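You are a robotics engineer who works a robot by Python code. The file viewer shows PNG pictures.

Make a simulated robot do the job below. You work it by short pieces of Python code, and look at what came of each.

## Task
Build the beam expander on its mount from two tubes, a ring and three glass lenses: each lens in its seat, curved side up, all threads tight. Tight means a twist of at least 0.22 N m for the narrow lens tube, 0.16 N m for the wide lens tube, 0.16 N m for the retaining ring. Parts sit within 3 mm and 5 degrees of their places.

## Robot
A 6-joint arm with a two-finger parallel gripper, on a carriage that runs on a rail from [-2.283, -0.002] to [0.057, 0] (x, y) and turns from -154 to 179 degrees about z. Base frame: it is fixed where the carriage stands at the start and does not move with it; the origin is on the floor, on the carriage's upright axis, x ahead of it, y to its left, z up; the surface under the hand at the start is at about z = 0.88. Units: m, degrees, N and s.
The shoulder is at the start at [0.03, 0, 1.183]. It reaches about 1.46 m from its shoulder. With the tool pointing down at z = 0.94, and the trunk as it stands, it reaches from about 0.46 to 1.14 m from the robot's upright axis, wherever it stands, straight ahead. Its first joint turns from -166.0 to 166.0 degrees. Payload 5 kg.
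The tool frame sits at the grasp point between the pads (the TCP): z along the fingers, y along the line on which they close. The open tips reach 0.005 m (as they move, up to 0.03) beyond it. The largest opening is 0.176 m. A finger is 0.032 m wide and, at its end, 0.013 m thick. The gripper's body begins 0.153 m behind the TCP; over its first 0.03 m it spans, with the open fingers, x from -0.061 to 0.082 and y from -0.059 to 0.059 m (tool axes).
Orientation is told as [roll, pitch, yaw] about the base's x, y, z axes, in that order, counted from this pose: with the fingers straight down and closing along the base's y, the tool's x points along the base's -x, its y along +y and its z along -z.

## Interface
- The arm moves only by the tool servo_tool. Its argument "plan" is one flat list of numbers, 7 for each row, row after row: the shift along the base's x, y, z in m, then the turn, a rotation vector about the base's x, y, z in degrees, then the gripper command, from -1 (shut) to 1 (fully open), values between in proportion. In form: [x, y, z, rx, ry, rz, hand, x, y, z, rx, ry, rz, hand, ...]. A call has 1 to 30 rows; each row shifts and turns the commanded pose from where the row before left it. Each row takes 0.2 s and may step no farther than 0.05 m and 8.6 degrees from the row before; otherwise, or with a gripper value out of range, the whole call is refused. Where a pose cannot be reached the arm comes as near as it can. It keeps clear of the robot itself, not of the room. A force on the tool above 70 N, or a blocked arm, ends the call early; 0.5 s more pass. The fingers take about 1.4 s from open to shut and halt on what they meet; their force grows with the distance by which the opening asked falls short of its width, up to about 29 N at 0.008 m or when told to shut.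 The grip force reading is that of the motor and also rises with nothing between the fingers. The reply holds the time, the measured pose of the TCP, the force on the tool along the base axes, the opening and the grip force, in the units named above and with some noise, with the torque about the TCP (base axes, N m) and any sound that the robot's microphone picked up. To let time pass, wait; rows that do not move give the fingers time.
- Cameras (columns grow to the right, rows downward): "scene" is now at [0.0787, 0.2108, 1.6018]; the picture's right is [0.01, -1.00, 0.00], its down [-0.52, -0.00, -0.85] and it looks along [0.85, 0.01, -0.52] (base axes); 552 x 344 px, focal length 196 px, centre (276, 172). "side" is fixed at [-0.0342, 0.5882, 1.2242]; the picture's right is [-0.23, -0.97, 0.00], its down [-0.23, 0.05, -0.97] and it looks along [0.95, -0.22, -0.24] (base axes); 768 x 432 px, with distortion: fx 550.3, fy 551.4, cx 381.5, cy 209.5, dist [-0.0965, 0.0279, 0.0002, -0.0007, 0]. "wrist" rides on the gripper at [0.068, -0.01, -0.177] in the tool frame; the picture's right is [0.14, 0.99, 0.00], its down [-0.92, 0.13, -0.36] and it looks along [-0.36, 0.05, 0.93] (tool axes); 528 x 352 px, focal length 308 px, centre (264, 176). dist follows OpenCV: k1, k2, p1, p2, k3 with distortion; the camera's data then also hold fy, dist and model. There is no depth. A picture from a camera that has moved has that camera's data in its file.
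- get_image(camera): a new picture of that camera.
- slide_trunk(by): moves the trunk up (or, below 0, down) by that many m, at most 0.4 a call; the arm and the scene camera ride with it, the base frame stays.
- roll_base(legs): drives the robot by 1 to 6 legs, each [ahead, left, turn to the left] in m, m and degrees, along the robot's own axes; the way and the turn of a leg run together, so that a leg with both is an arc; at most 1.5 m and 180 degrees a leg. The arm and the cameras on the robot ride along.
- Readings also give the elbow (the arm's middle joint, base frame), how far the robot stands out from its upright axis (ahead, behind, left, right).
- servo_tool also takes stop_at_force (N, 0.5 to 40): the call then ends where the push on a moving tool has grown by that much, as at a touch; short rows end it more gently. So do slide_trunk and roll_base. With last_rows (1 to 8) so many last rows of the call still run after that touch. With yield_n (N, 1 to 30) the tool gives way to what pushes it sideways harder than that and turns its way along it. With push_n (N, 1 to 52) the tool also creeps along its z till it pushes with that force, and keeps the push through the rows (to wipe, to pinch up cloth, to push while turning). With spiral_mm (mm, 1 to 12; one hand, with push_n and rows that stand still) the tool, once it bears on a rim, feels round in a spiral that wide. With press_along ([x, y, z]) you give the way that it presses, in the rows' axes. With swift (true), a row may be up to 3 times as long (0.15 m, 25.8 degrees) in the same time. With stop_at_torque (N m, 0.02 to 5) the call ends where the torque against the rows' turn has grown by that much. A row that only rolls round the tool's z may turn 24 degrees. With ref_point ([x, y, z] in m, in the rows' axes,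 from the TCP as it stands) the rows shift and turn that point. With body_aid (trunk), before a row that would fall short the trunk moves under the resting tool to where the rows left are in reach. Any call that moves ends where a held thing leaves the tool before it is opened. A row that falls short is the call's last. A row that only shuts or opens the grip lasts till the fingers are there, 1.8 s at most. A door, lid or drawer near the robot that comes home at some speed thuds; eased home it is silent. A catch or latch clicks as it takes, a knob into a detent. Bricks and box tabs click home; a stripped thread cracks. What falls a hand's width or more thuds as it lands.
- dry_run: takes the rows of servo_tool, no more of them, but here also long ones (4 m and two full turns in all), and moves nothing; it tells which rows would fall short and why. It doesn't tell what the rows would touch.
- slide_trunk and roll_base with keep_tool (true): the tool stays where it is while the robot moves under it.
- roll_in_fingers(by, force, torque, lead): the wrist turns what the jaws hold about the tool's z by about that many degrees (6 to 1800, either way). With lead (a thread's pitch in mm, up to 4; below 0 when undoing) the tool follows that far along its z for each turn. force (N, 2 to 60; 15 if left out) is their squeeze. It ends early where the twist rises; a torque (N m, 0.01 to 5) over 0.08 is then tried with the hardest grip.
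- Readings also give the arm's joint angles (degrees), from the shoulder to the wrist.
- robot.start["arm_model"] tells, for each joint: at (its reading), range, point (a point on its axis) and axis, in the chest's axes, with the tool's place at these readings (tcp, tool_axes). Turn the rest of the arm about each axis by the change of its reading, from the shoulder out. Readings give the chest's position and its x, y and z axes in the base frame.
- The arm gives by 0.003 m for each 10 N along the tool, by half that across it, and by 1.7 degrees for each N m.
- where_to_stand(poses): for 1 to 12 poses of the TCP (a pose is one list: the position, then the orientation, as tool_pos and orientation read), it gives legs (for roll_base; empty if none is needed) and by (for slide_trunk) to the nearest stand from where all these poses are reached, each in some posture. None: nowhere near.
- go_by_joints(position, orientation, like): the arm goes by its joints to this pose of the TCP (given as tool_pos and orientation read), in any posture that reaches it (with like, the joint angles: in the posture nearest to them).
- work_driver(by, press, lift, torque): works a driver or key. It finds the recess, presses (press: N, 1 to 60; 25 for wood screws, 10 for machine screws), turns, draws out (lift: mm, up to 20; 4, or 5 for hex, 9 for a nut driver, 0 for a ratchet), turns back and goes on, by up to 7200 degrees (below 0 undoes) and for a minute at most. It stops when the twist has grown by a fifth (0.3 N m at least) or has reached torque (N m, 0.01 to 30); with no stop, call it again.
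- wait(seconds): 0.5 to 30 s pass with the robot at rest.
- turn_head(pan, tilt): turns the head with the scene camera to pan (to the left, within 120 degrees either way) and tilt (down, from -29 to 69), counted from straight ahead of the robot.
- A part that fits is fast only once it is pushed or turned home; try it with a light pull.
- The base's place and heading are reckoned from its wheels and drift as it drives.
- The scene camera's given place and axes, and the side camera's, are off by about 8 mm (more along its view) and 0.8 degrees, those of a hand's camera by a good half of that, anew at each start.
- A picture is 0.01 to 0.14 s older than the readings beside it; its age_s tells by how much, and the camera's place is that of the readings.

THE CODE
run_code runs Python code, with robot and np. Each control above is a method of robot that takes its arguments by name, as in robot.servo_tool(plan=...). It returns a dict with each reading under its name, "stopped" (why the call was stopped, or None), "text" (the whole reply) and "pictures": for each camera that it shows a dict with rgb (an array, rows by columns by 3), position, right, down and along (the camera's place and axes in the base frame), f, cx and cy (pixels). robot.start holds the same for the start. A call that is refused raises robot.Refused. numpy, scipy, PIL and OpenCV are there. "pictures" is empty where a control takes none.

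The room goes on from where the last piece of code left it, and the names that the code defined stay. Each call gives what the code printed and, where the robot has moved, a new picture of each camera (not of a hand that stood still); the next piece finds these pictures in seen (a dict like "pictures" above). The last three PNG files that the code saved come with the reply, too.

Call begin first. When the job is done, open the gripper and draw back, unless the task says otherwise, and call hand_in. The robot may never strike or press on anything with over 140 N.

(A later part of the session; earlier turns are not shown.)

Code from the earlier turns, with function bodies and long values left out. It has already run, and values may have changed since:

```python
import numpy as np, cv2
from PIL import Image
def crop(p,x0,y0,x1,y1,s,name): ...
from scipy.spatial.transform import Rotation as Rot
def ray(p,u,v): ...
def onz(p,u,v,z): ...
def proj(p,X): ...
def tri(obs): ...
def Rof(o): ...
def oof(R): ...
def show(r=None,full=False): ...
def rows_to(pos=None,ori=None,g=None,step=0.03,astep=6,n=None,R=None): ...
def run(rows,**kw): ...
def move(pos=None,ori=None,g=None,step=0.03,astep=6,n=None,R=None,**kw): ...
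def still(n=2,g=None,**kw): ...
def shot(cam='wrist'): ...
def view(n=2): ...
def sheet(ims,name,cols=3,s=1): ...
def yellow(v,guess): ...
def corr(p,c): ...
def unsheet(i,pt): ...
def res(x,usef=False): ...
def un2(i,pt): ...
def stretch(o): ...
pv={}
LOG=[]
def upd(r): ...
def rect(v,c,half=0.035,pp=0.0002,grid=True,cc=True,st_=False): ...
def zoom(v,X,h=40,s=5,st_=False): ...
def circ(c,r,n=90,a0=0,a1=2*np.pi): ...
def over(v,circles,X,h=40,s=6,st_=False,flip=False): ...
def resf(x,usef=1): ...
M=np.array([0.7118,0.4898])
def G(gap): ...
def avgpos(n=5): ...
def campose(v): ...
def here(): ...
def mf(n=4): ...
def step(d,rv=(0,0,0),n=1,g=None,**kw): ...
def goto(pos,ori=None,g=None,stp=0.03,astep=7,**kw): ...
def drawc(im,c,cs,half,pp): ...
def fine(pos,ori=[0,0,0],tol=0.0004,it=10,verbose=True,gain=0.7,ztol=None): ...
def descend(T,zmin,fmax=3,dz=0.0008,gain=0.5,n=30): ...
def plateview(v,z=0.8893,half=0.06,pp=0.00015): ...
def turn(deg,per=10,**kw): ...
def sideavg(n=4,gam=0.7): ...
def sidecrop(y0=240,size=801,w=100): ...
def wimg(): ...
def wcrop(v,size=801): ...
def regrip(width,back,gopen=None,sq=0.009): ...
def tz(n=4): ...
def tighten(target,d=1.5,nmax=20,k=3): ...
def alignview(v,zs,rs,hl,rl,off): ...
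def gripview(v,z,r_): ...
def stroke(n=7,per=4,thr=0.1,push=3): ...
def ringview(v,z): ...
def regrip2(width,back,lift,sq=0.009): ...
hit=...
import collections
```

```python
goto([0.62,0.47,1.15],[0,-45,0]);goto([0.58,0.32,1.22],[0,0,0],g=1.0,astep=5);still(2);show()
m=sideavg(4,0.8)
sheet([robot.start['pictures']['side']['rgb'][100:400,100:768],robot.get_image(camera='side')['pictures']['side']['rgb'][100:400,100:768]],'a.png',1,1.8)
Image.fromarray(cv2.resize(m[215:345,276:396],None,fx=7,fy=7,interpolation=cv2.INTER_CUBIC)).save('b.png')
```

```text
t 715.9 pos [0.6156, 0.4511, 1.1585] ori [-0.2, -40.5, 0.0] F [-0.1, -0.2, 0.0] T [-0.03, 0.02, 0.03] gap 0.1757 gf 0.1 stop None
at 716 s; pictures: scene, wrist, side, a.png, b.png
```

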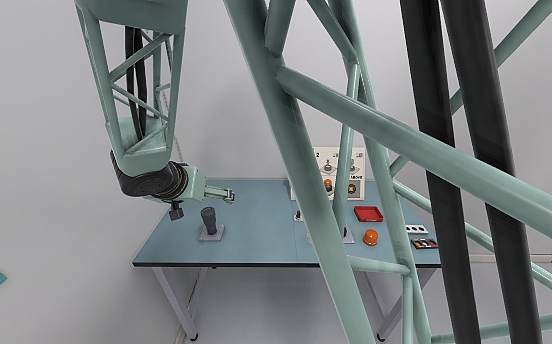

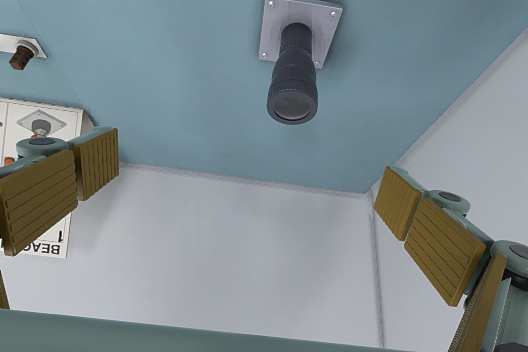

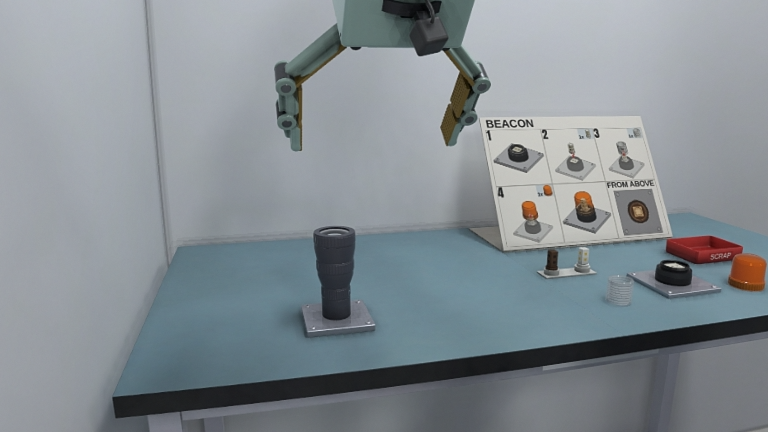

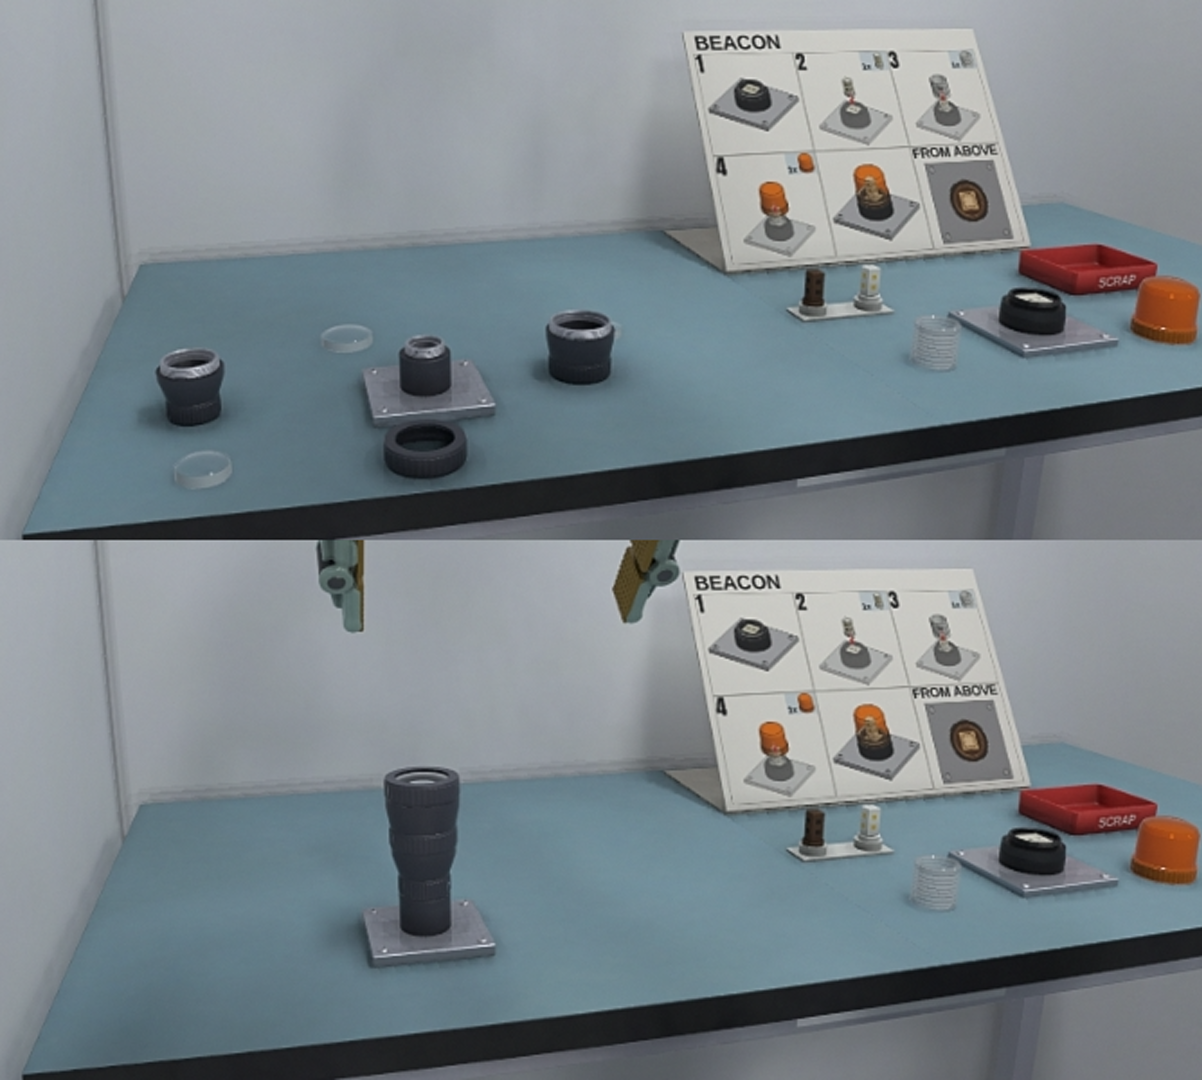

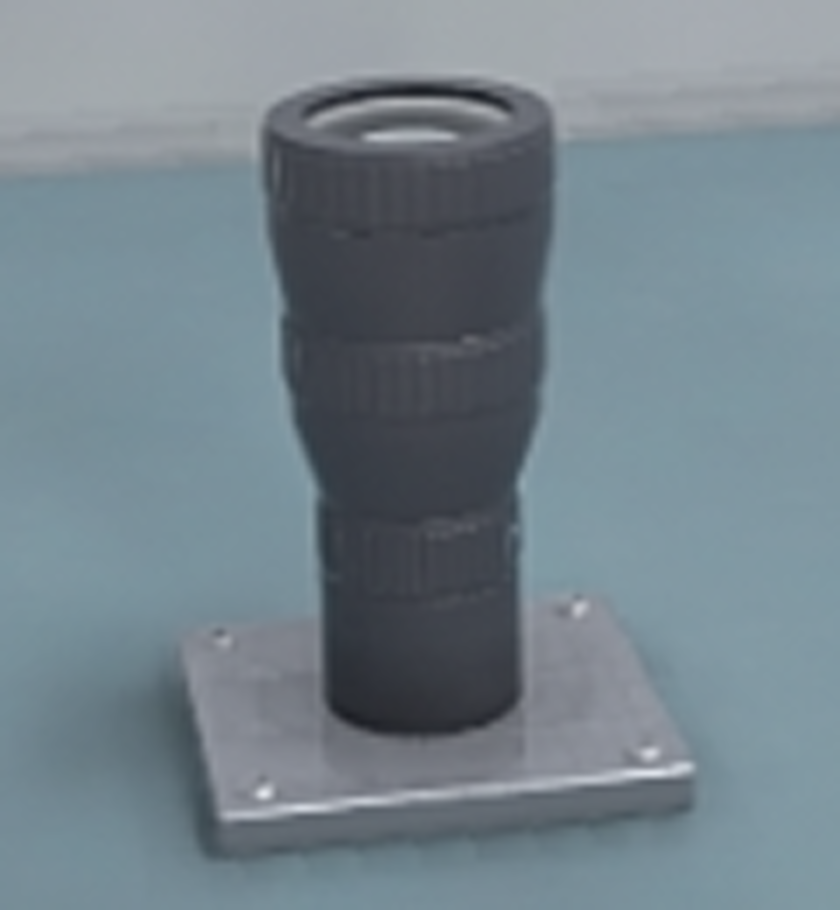

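```python
print(LOG[-2])
p,o=here()
rv=Rot.from_matrix(Rof([0,0,0])@Rof(o).T).as_rotvec(degrees=True)
for d in ([0,0,0.05],[0.02,0.03,0.05],[-0.03,-0.13,0.06]):
    print(d,robot.dry_run(plan=[float(x) for x in (list(np.array(d)/9)+list(rv/9)+[1])*9])['text'])
```

```text
time_s: 715.5
tool_pos: [0.6155, 0.4512, 1.1585]
orientation: [-0.1, -40.4, 0.0]
force: [-0.2, 0.8, 0.0]
ft_torque: [-0.05, -0.02, 0.01]
finger_gap: 0.1757
grasp_force: 0.0
joint angles: [-50.7, 21.4, 0.0, 123.7, -78.9, 30.9, 120.1]
elbow: [0.2067, 0.2179, 1.7713]
out of reach, approached as far as the arm can: row 2 (row 2: the arm would meet the robot's body; short by 0.019 m and 5.0 degrees)
joints allow a turn about the tool's z of: [50.0, -290.0]
trunk travel left (down, up): [-0.15, 0.2]
robot x, y, heading: [0.0034, 0.0009, -0.2]
stands out: [0.631, 2.513, 0.573, 0.247]
chest position: [0.0003, 0.0013, 1.1829]
chest axes: [[1.0, 0.0, 0.0], [0.0, 1.0, -0.0002], [0.0, 0.0002, 1.0]]
head pan, tilt: [0.5, 31.5]
[0, 0, 0.05] would fall short: row 1, 2, 3, 4, 5, 6, 7, 8, 9 (row 1: the arm would meet the robot's body; short by 0.005 m and 4.0 degrees; another posture of the arm reaches the last pose; with body_aid the robot looks for a place from which the rows are in reach)
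[0.02, 0.03, 0.05] every row is in reach
[-0.03, -0.13, 0.06] would fall short: row 1, 2, 3, 4, 5, 6, 7, 8, 9 (row 1: the arm would meet the robot's body; short by 0.016 m and 4.0 degrees; another posture of the arm reaches the last pose; with body_aid the robot looks for a place from which the rows are in reach)
at 716 s; pictures: scene, wrist, side
```

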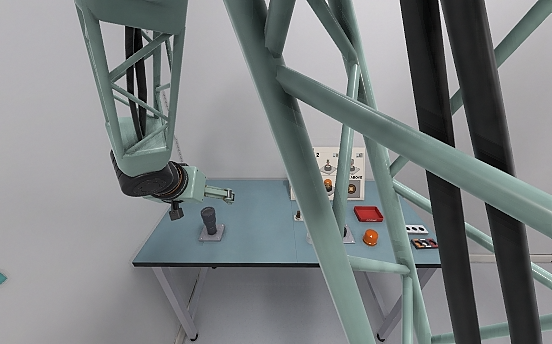

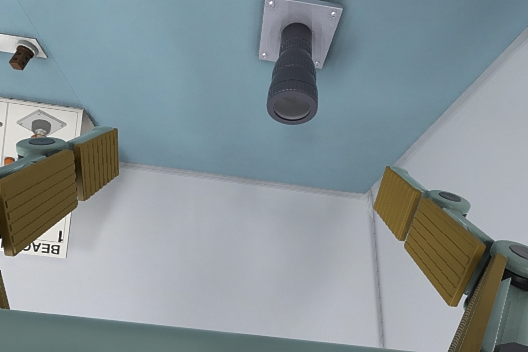

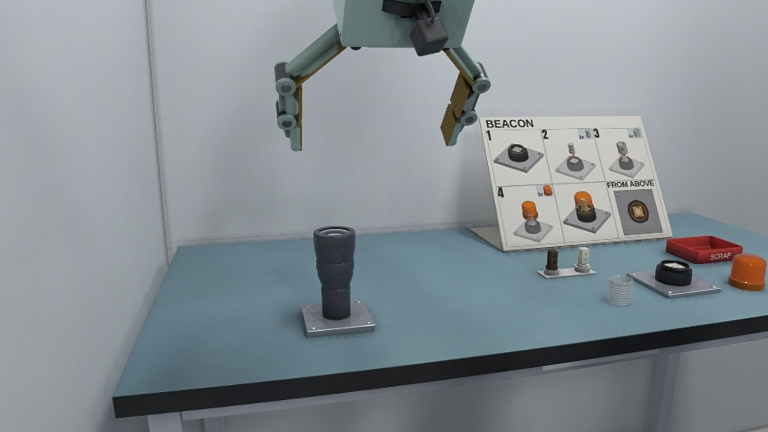

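```python
step([0.02,0.03,0.05],rv,n=9,g=1.0);show()
p,o=here();d=np.array([0.60,0.33,1.23])-p
t=robot.dry_run(plan=[float(x) for x in (list(d/8)+[0,0,0,1])*8])['text'];print(t)
if 'every row' in t: step(d,n=8,g=1.0)
still(2);show(full=True)
```

```text
t 718.3 pos [0.6354, 0.4825, 1.2087] ori [0.3, -0.1, 0.0] F [0.5, -0.1, 0.1] T [0.01, 0.08, 0.0] gap 0.1757 gf 0.0 stop None
every row is in reach
time_s: 720.8
tool_pos: [0.6023, 0.3311, 1.2272]
orientation: [0.3, -0.1, 0.2]
force: [0.1, 1.7, -0.4]
mean force: [0.28, -0.2, -0.19]
ft_torque: [0.03, -0.01, -0.01]
finger_gap: 0.1757
grasp_force: 0.1
joint angles: [-30.0, 18.0, 0.0, 106.1, 0.2, 55.6, 29.8]
elbow: [0.2369, 0.1214, 1.7894]
joints allow a turn about the tool's z of: [140.0, -200.0]
trunk travel left (down, up): [-0.15, 0.2]
robot x, y, heading: [0.0034, 0.0009, -0.2]
stands out: [0.67, 2.513, 0.45, 0.247]
chest position: [0.0004, 0.0011, 1.1829]
chest axes: [[1.0, 0.0, 0.0], [0.0, 1.0, 0.0], [0.0, 0.0, 1.0]]
head pan, tilt: [0.5, 31.5]
at 721 s; pictures: scene, wrist, side
```

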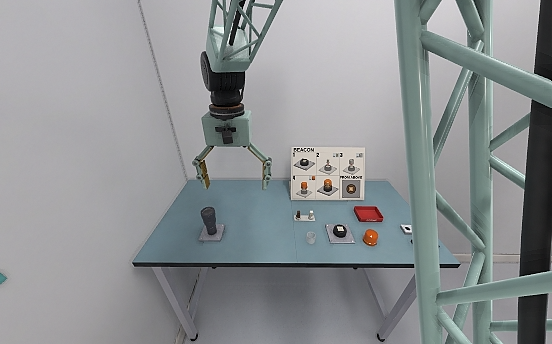

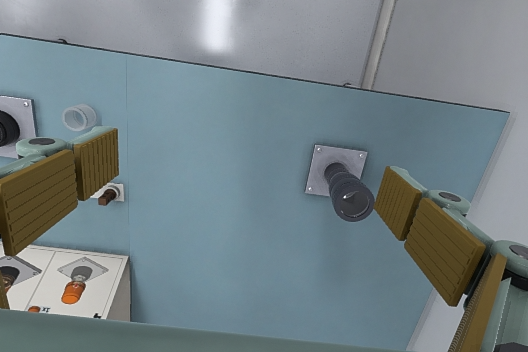

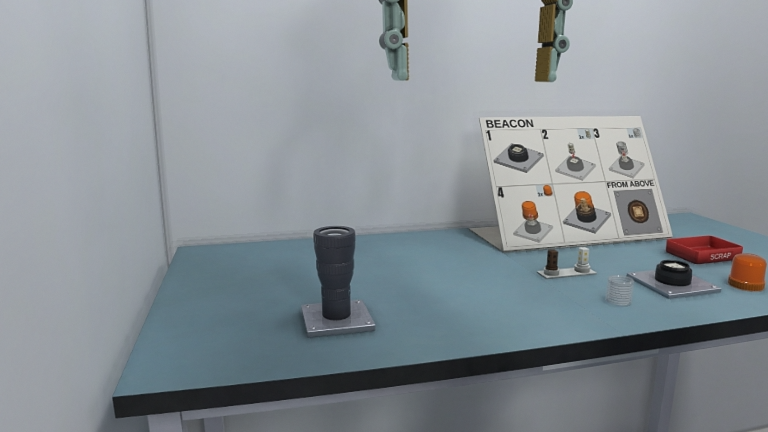

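Request:
hand_in()

```text
Handed in.
```

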